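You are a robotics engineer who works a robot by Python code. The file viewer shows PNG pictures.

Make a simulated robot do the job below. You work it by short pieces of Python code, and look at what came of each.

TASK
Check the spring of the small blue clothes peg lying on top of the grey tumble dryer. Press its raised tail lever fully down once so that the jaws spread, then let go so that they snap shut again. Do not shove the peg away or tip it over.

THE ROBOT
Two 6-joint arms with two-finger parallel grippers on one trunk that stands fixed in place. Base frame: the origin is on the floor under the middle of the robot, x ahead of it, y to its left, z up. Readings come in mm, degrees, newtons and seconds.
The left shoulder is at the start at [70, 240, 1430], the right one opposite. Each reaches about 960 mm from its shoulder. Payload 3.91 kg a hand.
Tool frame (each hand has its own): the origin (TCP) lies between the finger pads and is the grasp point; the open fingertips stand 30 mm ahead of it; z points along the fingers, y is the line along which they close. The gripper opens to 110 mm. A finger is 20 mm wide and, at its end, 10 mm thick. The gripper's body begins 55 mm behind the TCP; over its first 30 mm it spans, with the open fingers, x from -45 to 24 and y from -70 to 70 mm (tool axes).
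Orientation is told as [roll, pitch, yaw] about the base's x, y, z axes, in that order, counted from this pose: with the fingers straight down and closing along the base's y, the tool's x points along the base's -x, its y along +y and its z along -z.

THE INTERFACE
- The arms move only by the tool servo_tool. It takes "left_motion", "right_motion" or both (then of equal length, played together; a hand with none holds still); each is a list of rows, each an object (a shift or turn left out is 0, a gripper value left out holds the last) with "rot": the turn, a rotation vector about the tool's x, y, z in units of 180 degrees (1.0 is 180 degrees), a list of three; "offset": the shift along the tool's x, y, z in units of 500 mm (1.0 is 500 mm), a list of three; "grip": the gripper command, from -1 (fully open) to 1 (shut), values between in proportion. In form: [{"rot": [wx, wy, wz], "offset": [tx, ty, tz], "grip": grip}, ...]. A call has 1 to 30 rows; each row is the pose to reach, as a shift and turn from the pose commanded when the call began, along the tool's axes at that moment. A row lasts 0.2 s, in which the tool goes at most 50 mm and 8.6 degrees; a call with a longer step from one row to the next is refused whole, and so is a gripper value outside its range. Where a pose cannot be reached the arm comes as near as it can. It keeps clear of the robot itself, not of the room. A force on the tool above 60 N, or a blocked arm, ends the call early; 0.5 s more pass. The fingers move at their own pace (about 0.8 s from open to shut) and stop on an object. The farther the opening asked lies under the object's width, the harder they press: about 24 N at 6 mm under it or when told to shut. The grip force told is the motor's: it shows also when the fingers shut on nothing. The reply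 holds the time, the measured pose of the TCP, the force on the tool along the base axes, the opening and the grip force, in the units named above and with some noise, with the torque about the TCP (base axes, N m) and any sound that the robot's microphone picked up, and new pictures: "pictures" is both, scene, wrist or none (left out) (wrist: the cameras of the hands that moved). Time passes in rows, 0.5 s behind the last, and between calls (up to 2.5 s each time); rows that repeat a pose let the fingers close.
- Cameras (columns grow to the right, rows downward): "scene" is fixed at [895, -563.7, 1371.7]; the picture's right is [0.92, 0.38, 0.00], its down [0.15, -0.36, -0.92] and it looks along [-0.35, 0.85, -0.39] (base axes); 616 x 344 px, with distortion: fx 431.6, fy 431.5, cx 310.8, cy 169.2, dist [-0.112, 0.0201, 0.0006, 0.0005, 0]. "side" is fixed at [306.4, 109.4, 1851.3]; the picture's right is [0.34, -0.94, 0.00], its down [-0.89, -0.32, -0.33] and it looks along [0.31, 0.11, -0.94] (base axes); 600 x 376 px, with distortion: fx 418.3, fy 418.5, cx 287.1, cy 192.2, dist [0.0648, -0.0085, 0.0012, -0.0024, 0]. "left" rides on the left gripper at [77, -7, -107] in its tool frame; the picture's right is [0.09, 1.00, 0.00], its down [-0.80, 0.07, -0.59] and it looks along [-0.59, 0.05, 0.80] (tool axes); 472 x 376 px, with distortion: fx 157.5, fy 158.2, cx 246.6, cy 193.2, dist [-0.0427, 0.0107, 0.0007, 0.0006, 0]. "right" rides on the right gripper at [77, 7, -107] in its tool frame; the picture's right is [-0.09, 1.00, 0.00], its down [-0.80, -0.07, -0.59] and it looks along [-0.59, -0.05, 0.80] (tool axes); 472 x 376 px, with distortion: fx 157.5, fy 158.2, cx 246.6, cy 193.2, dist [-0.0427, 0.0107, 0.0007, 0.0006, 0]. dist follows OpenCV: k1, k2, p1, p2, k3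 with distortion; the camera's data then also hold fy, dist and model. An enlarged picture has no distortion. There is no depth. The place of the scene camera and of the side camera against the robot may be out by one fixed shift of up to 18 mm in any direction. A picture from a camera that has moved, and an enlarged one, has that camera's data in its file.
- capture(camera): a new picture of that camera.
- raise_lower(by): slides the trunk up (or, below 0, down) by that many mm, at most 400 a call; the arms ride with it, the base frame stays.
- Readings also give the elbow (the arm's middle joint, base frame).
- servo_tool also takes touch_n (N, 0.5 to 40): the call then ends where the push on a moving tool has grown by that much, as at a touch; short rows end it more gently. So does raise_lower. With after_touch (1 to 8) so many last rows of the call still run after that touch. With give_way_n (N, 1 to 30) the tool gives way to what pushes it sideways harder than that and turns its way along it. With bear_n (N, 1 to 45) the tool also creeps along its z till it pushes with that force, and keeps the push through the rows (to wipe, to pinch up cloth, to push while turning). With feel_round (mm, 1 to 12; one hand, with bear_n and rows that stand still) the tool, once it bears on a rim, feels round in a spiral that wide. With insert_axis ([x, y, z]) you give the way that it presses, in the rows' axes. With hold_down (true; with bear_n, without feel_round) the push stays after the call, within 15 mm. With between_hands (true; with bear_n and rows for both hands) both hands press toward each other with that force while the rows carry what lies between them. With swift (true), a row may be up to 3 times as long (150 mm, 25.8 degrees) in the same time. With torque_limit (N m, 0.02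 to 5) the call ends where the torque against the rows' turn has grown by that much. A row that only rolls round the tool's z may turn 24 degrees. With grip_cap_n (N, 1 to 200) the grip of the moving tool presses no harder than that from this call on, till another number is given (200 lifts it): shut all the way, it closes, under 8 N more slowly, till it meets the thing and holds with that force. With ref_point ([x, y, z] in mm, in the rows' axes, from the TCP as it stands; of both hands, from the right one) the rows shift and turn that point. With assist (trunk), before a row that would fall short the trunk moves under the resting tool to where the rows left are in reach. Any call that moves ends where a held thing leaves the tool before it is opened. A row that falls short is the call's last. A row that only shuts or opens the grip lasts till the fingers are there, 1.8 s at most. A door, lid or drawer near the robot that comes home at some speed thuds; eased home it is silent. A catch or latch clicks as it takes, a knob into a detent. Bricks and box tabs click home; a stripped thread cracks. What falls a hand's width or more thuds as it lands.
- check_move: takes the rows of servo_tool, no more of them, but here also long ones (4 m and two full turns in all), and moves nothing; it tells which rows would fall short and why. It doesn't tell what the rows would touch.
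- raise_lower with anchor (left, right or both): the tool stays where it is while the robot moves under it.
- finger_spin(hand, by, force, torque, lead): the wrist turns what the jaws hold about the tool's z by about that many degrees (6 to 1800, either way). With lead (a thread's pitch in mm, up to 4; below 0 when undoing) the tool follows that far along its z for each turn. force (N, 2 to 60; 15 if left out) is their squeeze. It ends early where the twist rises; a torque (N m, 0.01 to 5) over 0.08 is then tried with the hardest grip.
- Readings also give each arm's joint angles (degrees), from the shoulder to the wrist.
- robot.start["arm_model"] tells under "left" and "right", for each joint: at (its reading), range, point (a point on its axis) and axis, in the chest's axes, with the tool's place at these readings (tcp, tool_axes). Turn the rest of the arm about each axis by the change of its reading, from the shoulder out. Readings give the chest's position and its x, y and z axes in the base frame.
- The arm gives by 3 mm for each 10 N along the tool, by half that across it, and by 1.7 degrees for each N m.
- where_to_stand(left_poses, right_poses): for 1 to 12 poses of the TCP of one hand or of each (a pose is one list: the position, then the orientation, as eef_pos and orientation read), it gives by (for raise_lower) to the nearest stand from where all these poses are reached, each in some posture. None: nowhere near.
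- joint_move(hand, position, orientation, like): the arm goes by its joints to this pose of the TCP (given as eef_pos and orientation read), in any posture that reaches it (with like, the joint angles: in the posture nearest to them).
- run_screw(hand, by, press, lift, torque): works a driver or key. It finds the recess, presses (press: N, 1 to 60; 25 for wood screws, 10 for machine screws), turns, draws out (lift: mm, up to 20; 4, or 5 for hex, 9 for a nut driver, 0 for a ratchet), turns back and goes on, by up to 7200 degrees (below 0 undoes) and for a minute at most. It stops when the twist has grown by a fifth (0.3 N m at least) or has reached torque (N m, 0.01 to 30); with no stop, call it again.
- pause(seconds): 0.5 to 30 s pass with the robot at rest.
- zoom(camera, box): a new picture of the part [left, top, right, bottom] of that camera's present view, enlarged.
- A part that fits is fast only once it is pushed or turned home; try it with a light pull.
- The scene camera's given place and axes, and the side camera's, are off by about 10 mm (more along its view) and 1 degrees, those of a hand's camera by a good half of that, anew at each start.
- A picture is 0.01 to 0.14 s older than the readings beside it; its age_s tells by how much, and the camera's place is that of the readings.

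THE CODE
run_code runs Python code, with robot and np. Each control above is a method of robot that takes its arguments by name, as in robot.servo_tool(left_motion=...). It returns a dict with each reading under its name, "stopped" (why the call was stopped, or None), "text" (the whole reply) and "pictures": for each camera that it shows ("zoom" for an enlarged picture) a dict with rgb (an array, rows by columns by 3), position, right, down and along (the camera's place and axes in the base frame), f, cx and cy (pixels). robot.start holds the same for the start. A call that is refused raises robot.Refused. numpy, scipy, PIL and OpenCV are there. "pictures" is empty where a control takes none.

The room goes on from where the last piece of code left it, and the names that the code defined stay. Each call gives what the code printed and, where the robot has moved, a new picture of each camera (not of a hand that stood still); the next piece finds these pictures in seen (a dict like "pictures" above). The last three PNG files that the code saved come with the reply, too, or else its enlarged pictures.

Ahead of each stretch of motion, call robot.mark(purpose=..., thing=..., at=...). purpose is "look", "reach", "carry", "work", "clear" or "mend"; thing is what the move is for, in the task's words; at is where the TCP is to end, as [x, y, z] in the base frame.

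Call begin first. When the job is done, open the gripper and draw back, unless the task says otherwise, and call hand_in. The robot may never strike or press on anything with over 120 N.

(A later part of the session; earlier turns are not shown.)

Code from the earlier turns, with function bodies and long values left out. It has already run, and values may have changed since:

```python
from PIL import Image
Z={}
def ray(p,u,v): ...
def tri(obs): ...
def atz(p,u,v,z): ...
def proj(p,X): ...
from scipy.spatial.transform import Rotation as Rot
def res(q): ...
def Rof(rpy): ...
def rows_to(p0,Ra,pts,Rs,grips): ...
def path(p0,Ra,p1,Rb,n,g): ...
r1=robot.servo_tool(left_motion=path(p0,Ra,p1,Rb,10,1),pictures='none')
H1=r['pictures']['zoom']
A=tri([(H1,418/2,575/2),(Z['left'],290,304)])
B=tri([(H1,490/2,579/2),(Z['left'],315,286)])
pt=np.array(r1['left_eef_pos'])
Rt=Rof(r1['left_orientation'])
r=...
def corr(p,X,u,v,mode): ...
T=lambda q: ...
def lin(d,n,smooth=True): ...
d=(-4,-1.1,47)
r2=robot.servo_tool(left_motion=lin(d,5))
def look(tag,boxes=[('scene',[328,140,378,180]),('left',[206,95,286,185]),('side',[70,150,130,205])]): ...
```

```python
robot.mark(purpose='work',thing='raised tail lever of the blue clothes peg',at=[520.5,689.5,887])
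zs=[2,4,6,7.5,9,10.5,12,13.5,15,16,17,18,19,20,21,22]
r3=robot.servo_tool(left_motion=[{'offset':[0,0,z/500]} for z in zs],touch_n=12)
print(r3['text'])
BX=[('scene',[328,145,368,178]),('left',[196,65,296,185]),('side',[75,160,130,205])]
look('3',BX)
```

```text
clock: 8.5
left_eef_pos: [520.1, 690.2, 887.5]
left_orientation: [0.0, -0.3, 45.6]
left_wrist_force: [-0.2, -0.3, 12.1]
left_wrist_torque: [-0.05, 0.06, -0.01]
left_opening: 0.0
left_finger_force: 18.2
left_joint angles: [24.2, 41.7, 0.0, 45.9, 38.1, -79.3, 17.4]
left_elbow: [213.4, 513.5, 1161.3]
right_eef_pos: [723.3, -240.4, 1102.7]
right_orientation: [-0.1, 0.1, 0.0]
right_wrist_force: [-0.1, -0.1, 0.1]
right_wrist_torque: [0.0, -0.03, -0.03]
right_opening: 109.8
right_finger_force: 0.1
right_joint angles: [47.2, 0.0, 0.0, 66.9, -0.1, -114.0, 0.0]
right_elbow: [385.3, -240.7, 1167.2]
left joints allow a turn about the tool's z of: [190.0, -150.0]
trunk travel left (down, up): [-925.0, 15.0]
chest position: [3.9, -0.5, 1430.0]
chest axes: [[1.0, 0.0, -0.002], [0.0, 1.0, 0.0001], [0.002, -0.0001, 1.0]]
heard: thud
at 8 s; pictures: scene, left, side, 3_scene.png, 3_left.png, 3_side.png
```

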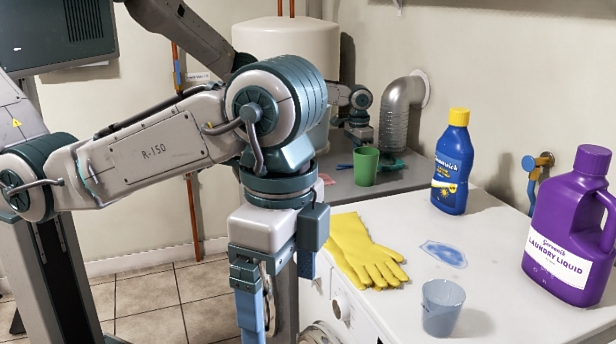

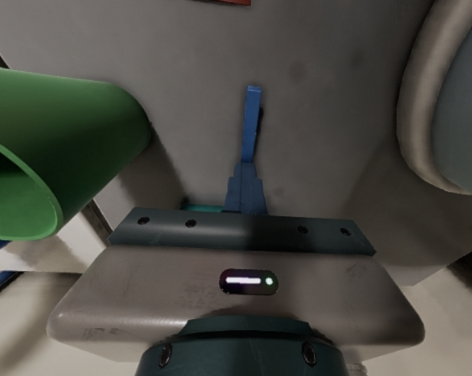

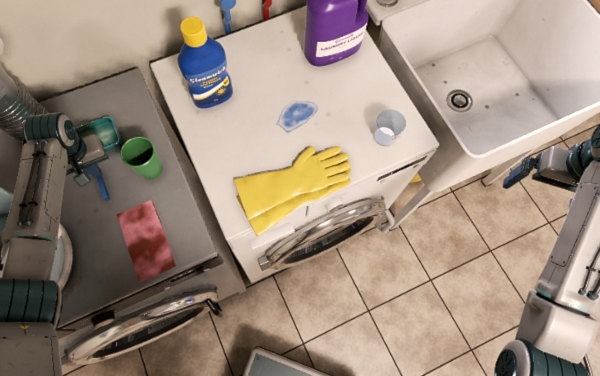

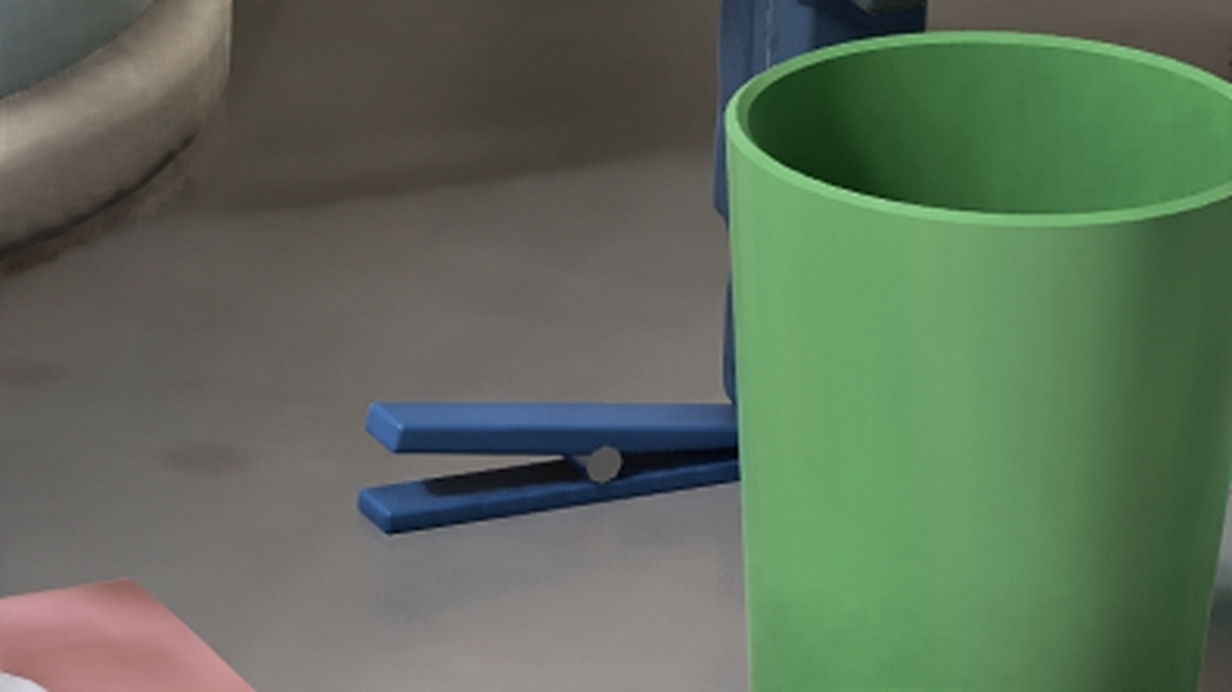

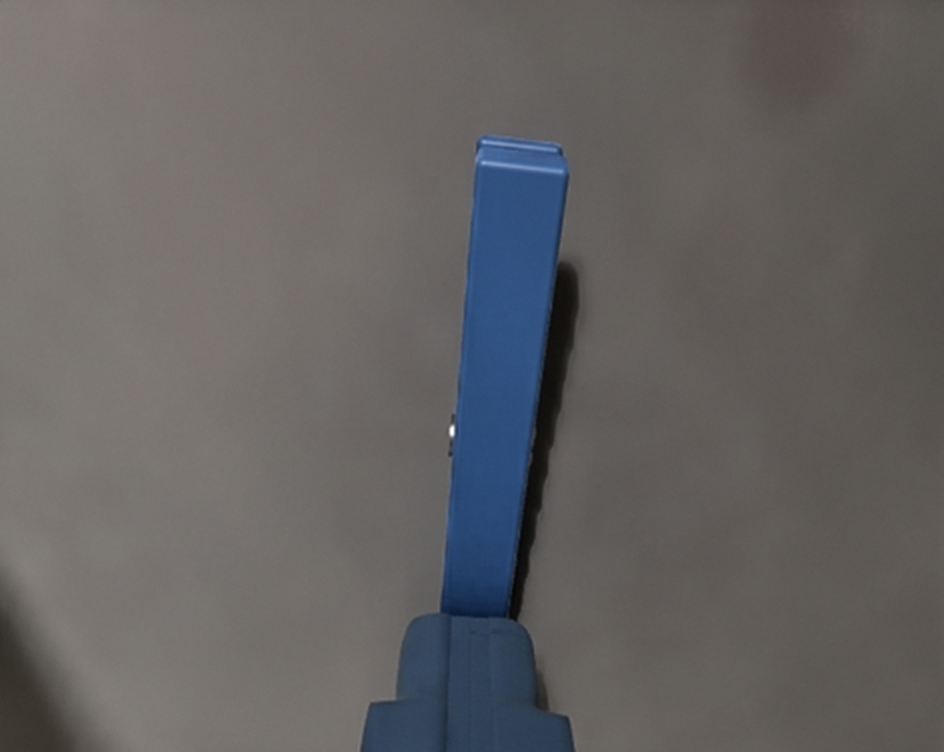

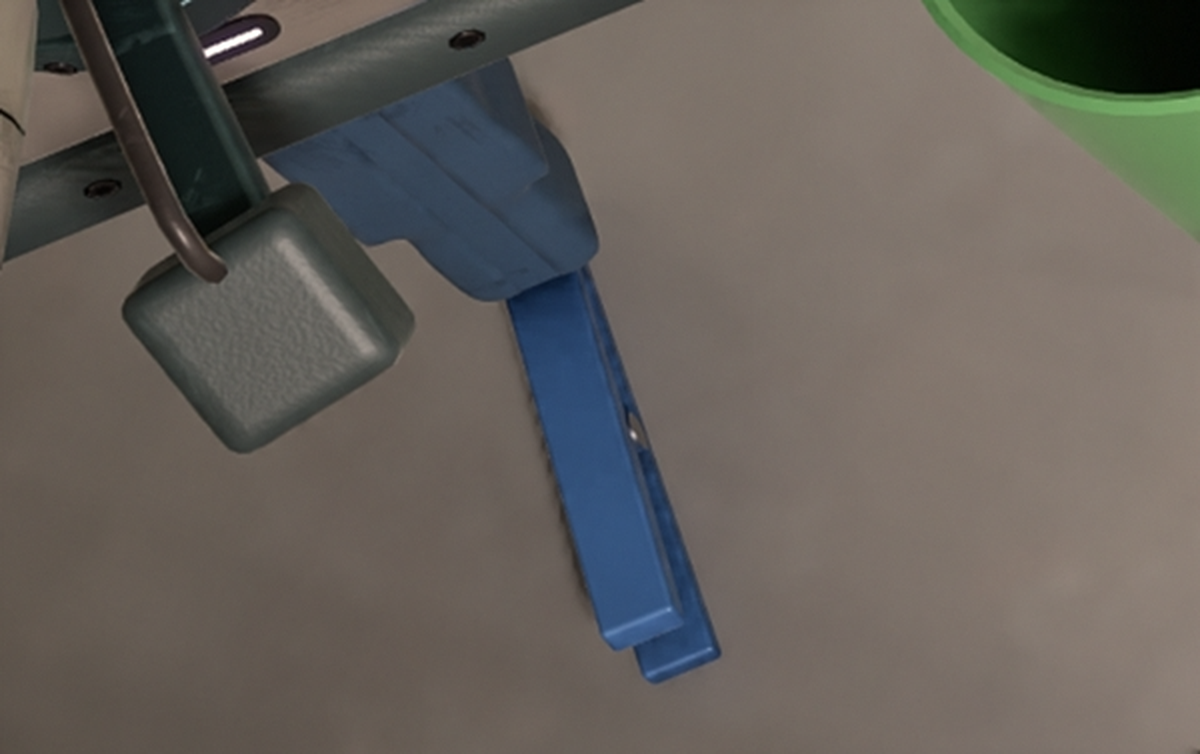

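```python
p=robot.zoom(camera='scene',box=[334,160,356,173])['pictures']['zoom'];Z['s3b']=p
Image.fromarray(p['rgb']).resize((1232,692),Image.LANCZOS).save('s3b.png')
c1=corr(Z['scene1'],T((10,-10,30)),559/2,343/2,'shift')
a=np.array([np.cos(np.radians(45.3)),np.sin(np.radians(45.3)),0]);n=np.array([-a[1],a[0],0]);P=np.array([500.0,661.3,855.6])
def onside(p,u,v):
    q=dict(p);q['position']=c1['position'];o,d=ray(q,u/2,v/2);X=o+d*((P-o)@n)/(d@n);return np.array([(X-P)@a,X[2]])
for name,p,e in [('rest upper underside',Z['scene2'],[(347,503),(627,424)]),('pressed upper underside',Z['scene3'],[(400,453),(738,447)]),('lower top',Z['scene3'],[(392,512),(738,460)]),('lower bottom',Z['scene3'],[(390,535),(738,481)])]:
    A_,B_=[onside(p,*x) for x in e];sl=(B_[1]-A_[1])/(B_[0]-A_[0])
    print(name,A_.round(1),B_.round(1),'deg',np.degrees(np.arctan(sl)).round(1),'z at tail',(A_[1]+sl*(36-A_[0])).round(1))
ims=[]
for cam in('side','scene'):
    ims.append(np.hstack([robot.start['pictures'][cam]['rgb'][:,:600],robot.capture(camera=cam)['pictures'][cam]['rgb'][:,:600]]))
Image.fromarray(np.vstack(ims)).save('cmp.png')
p=robot.zoom(camera='scene',box=[200,0,400,190])['pictures']['zoom'];Image.fromarray(p['rgb']).resize((1232,692),Image.LANCZOS).save('arm.png')
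```

```text
rest upper underside [-35.5 854.3] [ 22.3 860.8] deg 6.4 z at tail 862.3
pressed upper underside [-35.  862.7] [ 23.  854.3] deg -8.2 z at tail 852.5
lower top [-36.  853.2] [ 23.1 852.2] deg -1.0 z at tail 851.9
lower bottom [-36.3 849.5] [ 23.3 848.7] deg -0.8 z at tail 848.5
at 8 s; pictures: s3b.png, cmp.png, arm.png
```

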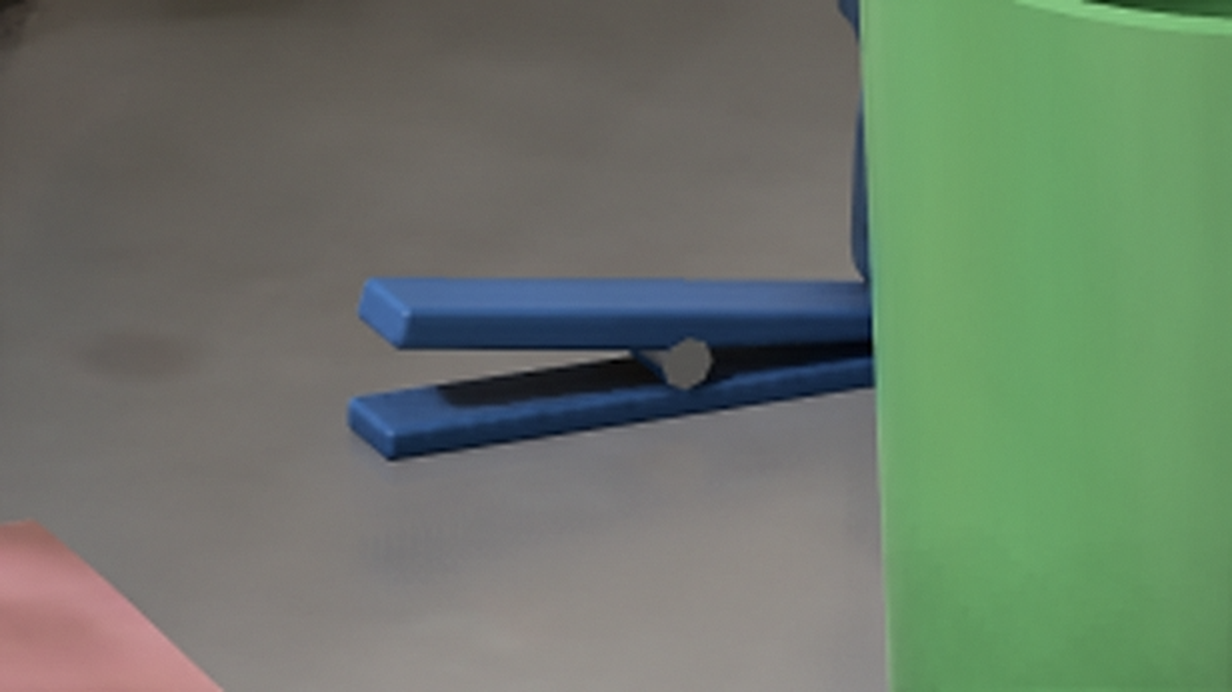

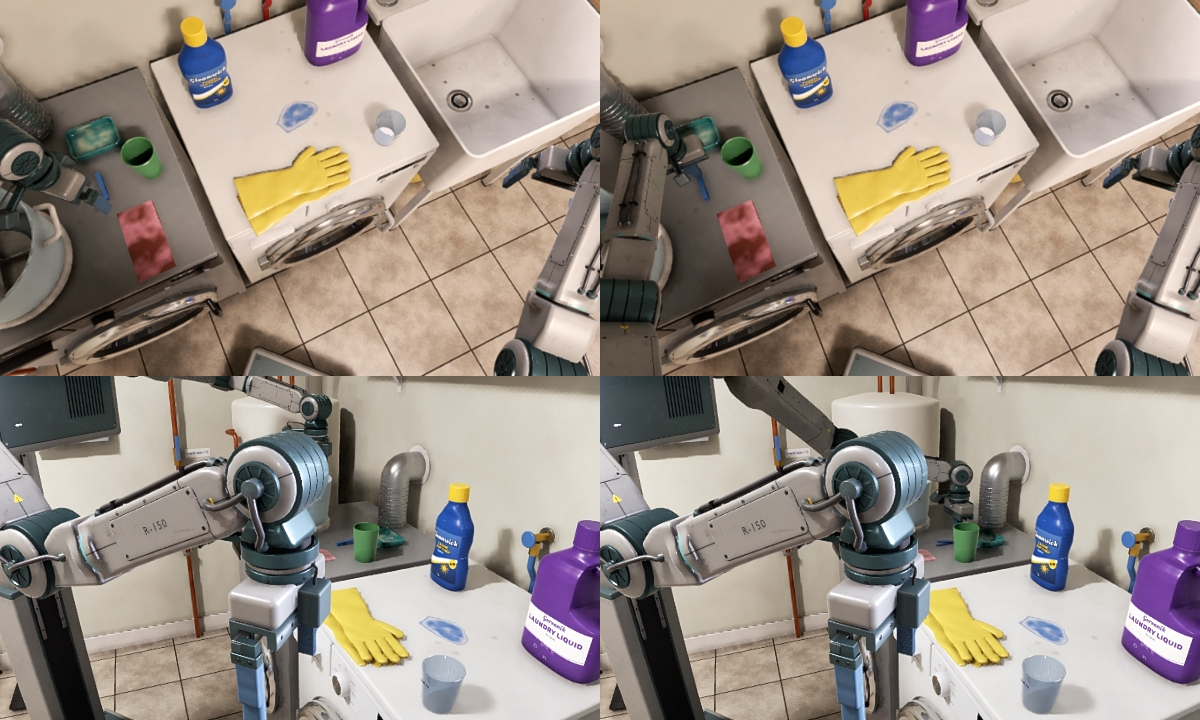

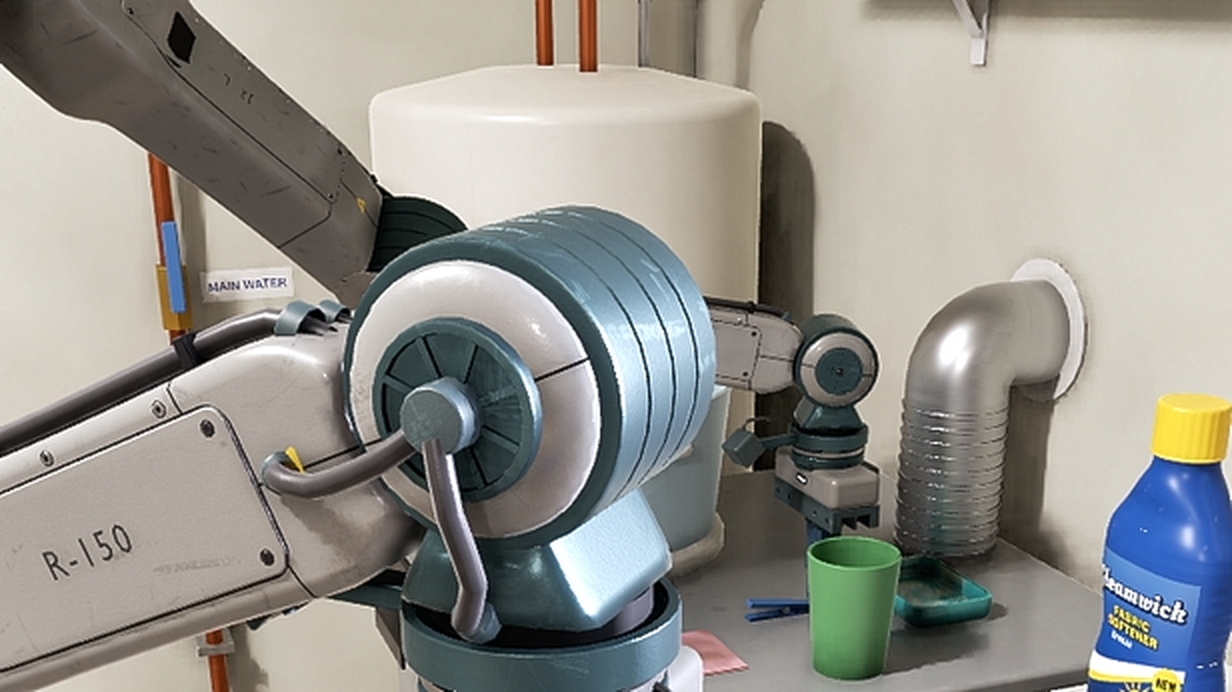

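```python
robot.mark(purpose='clear',thing='blue clothes peg',at=[520.5,689.5,1032])
zs=[7,24,52,84,114,138,150];gs=[1,1,1,-1,-1,-1,-1]
r4=robot.servo_tool(left_motion=[{'offset':[0,0,-z/500],'grip':g} for z,g in zip(zs,gs)])
print(r4['text'])
look('4',[('scene',[320,150,370,184]),('left',[206,80,286,160]),('side',[72,160,132,210])])
```

```text
clock: 10.3
left_eef_pos: [520.2, 687.9, 1032.1]
left_orientation: [0.3, -0.4, 45.6]
left_wrist_force: [0.2, -0.3, -0.8]
left_wrist_torque: [0.01, 0.0, 0.01]
left_opening: 110.0
left_finger_force: 0.0
left_joint angles: [20.6, 51.9, 0.0, 67.7, 47.5, -95.7, 28.1]
left_elbow: [177.7, 562.0, 1203.1]
right_eef_pos: [724.5, -238.8, 1102.8]
right_orientation: [-0.1, 0.1, 0.0]
right_wrist_force: [0.0, -0.6, -1.0]
right_wrist_torque: [0.03, 0.0, -0.02]
right_opening: 109.8
right_finger_force: 0.1
right_joint angles: [47.1, 0.0, 0.0, 67.0, 0.0, -114.1, 0.0]
right_elbow: [385.3, -240.7, 1167.2]
left joints allow a turn about the tool's z of: [200.0, -140.0]
trunk travel left (down, up): [-925.0, 15.0]
chest position: [4.8, 1.9, 1429.6]
chest axes: [[1.0, 0.0, -0.0032], [0.0, 1.0, -0.0015], [0.0032, 0.0015, 1.0]]
at 10 s; pictures: scene, left, side, 4_scene.png, 4_left.png, 4_side.png
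```

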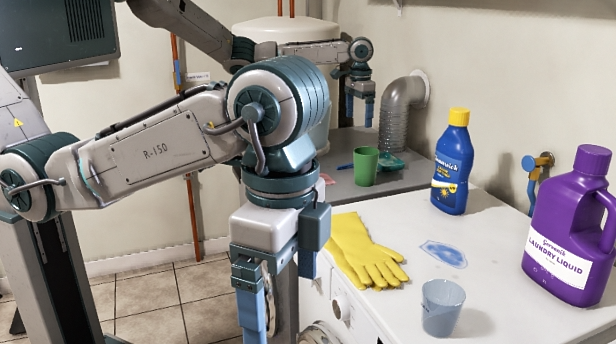

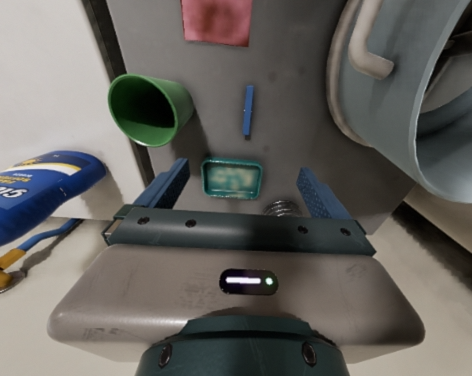

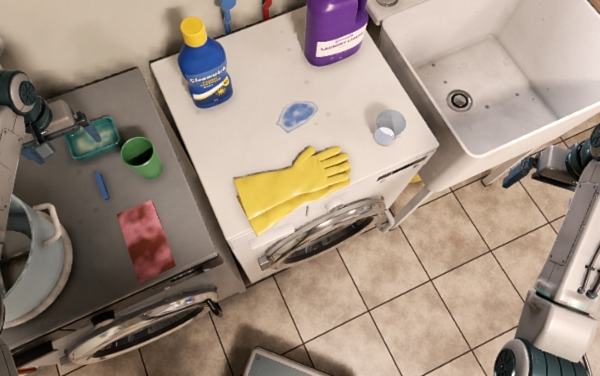

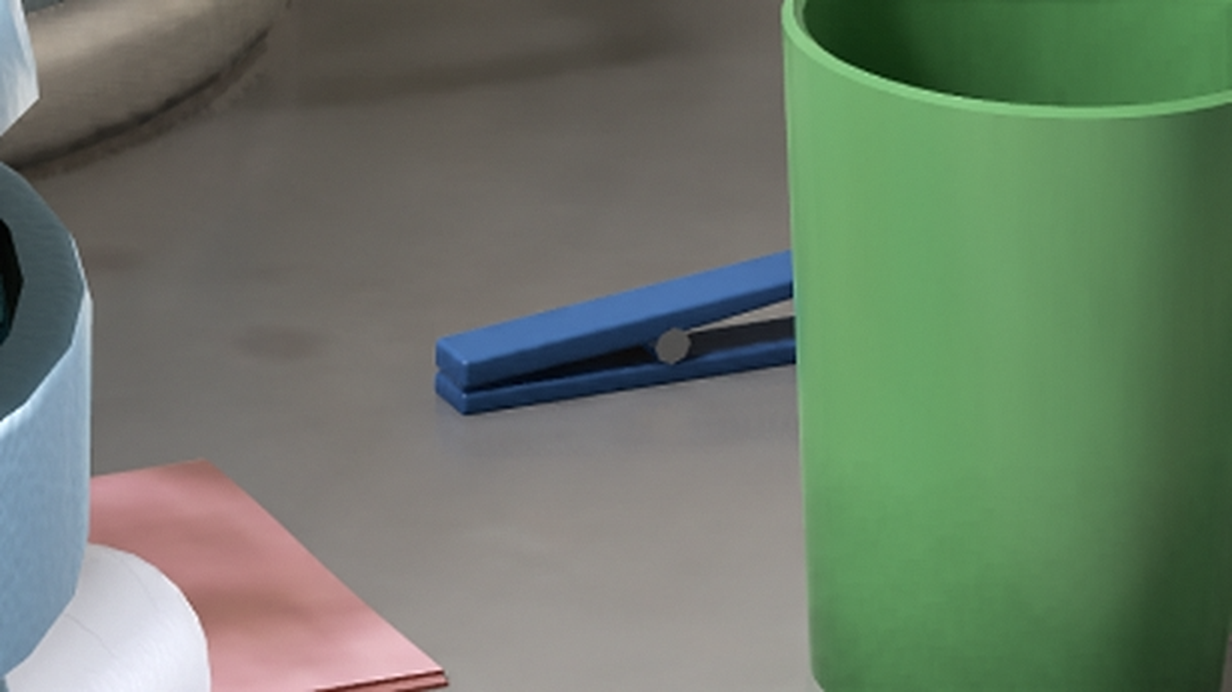

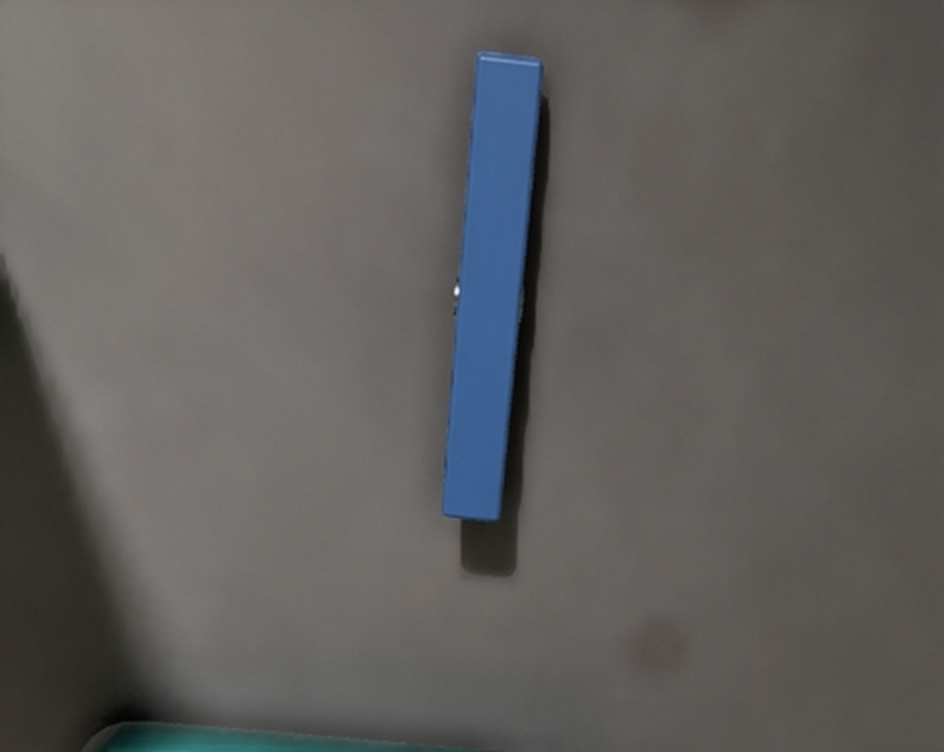

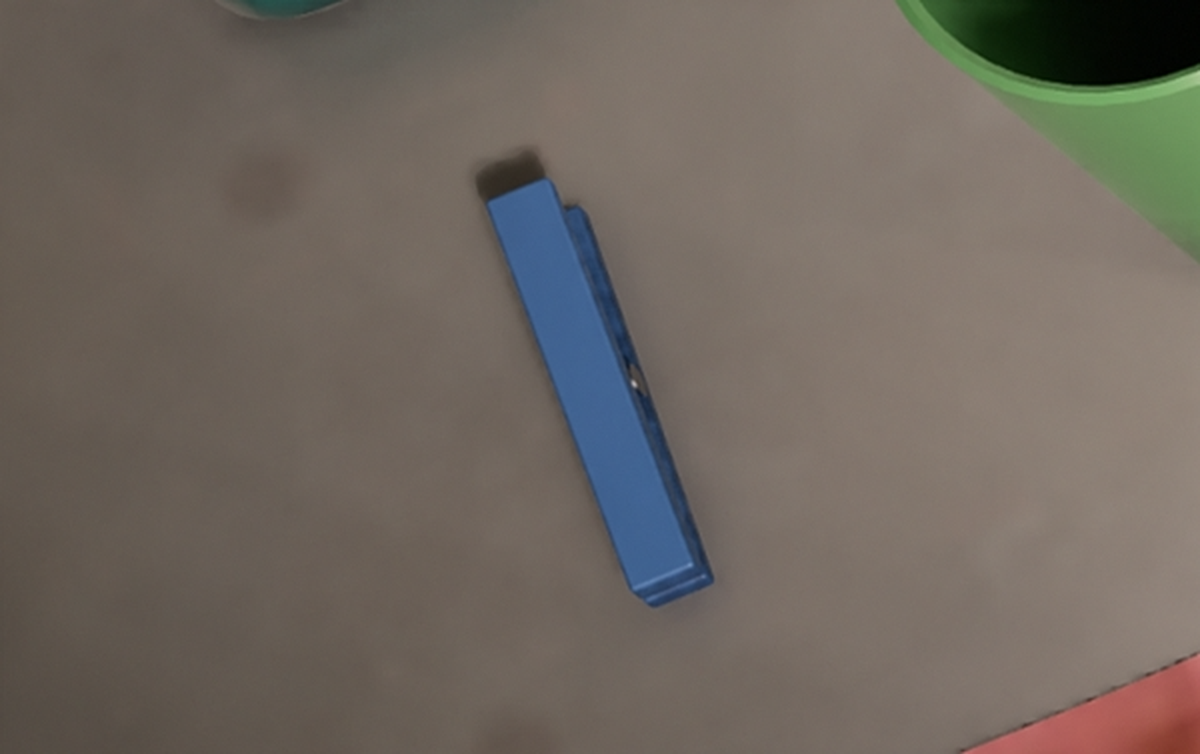

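Request:
hand_in()

```text
Handed in.
```

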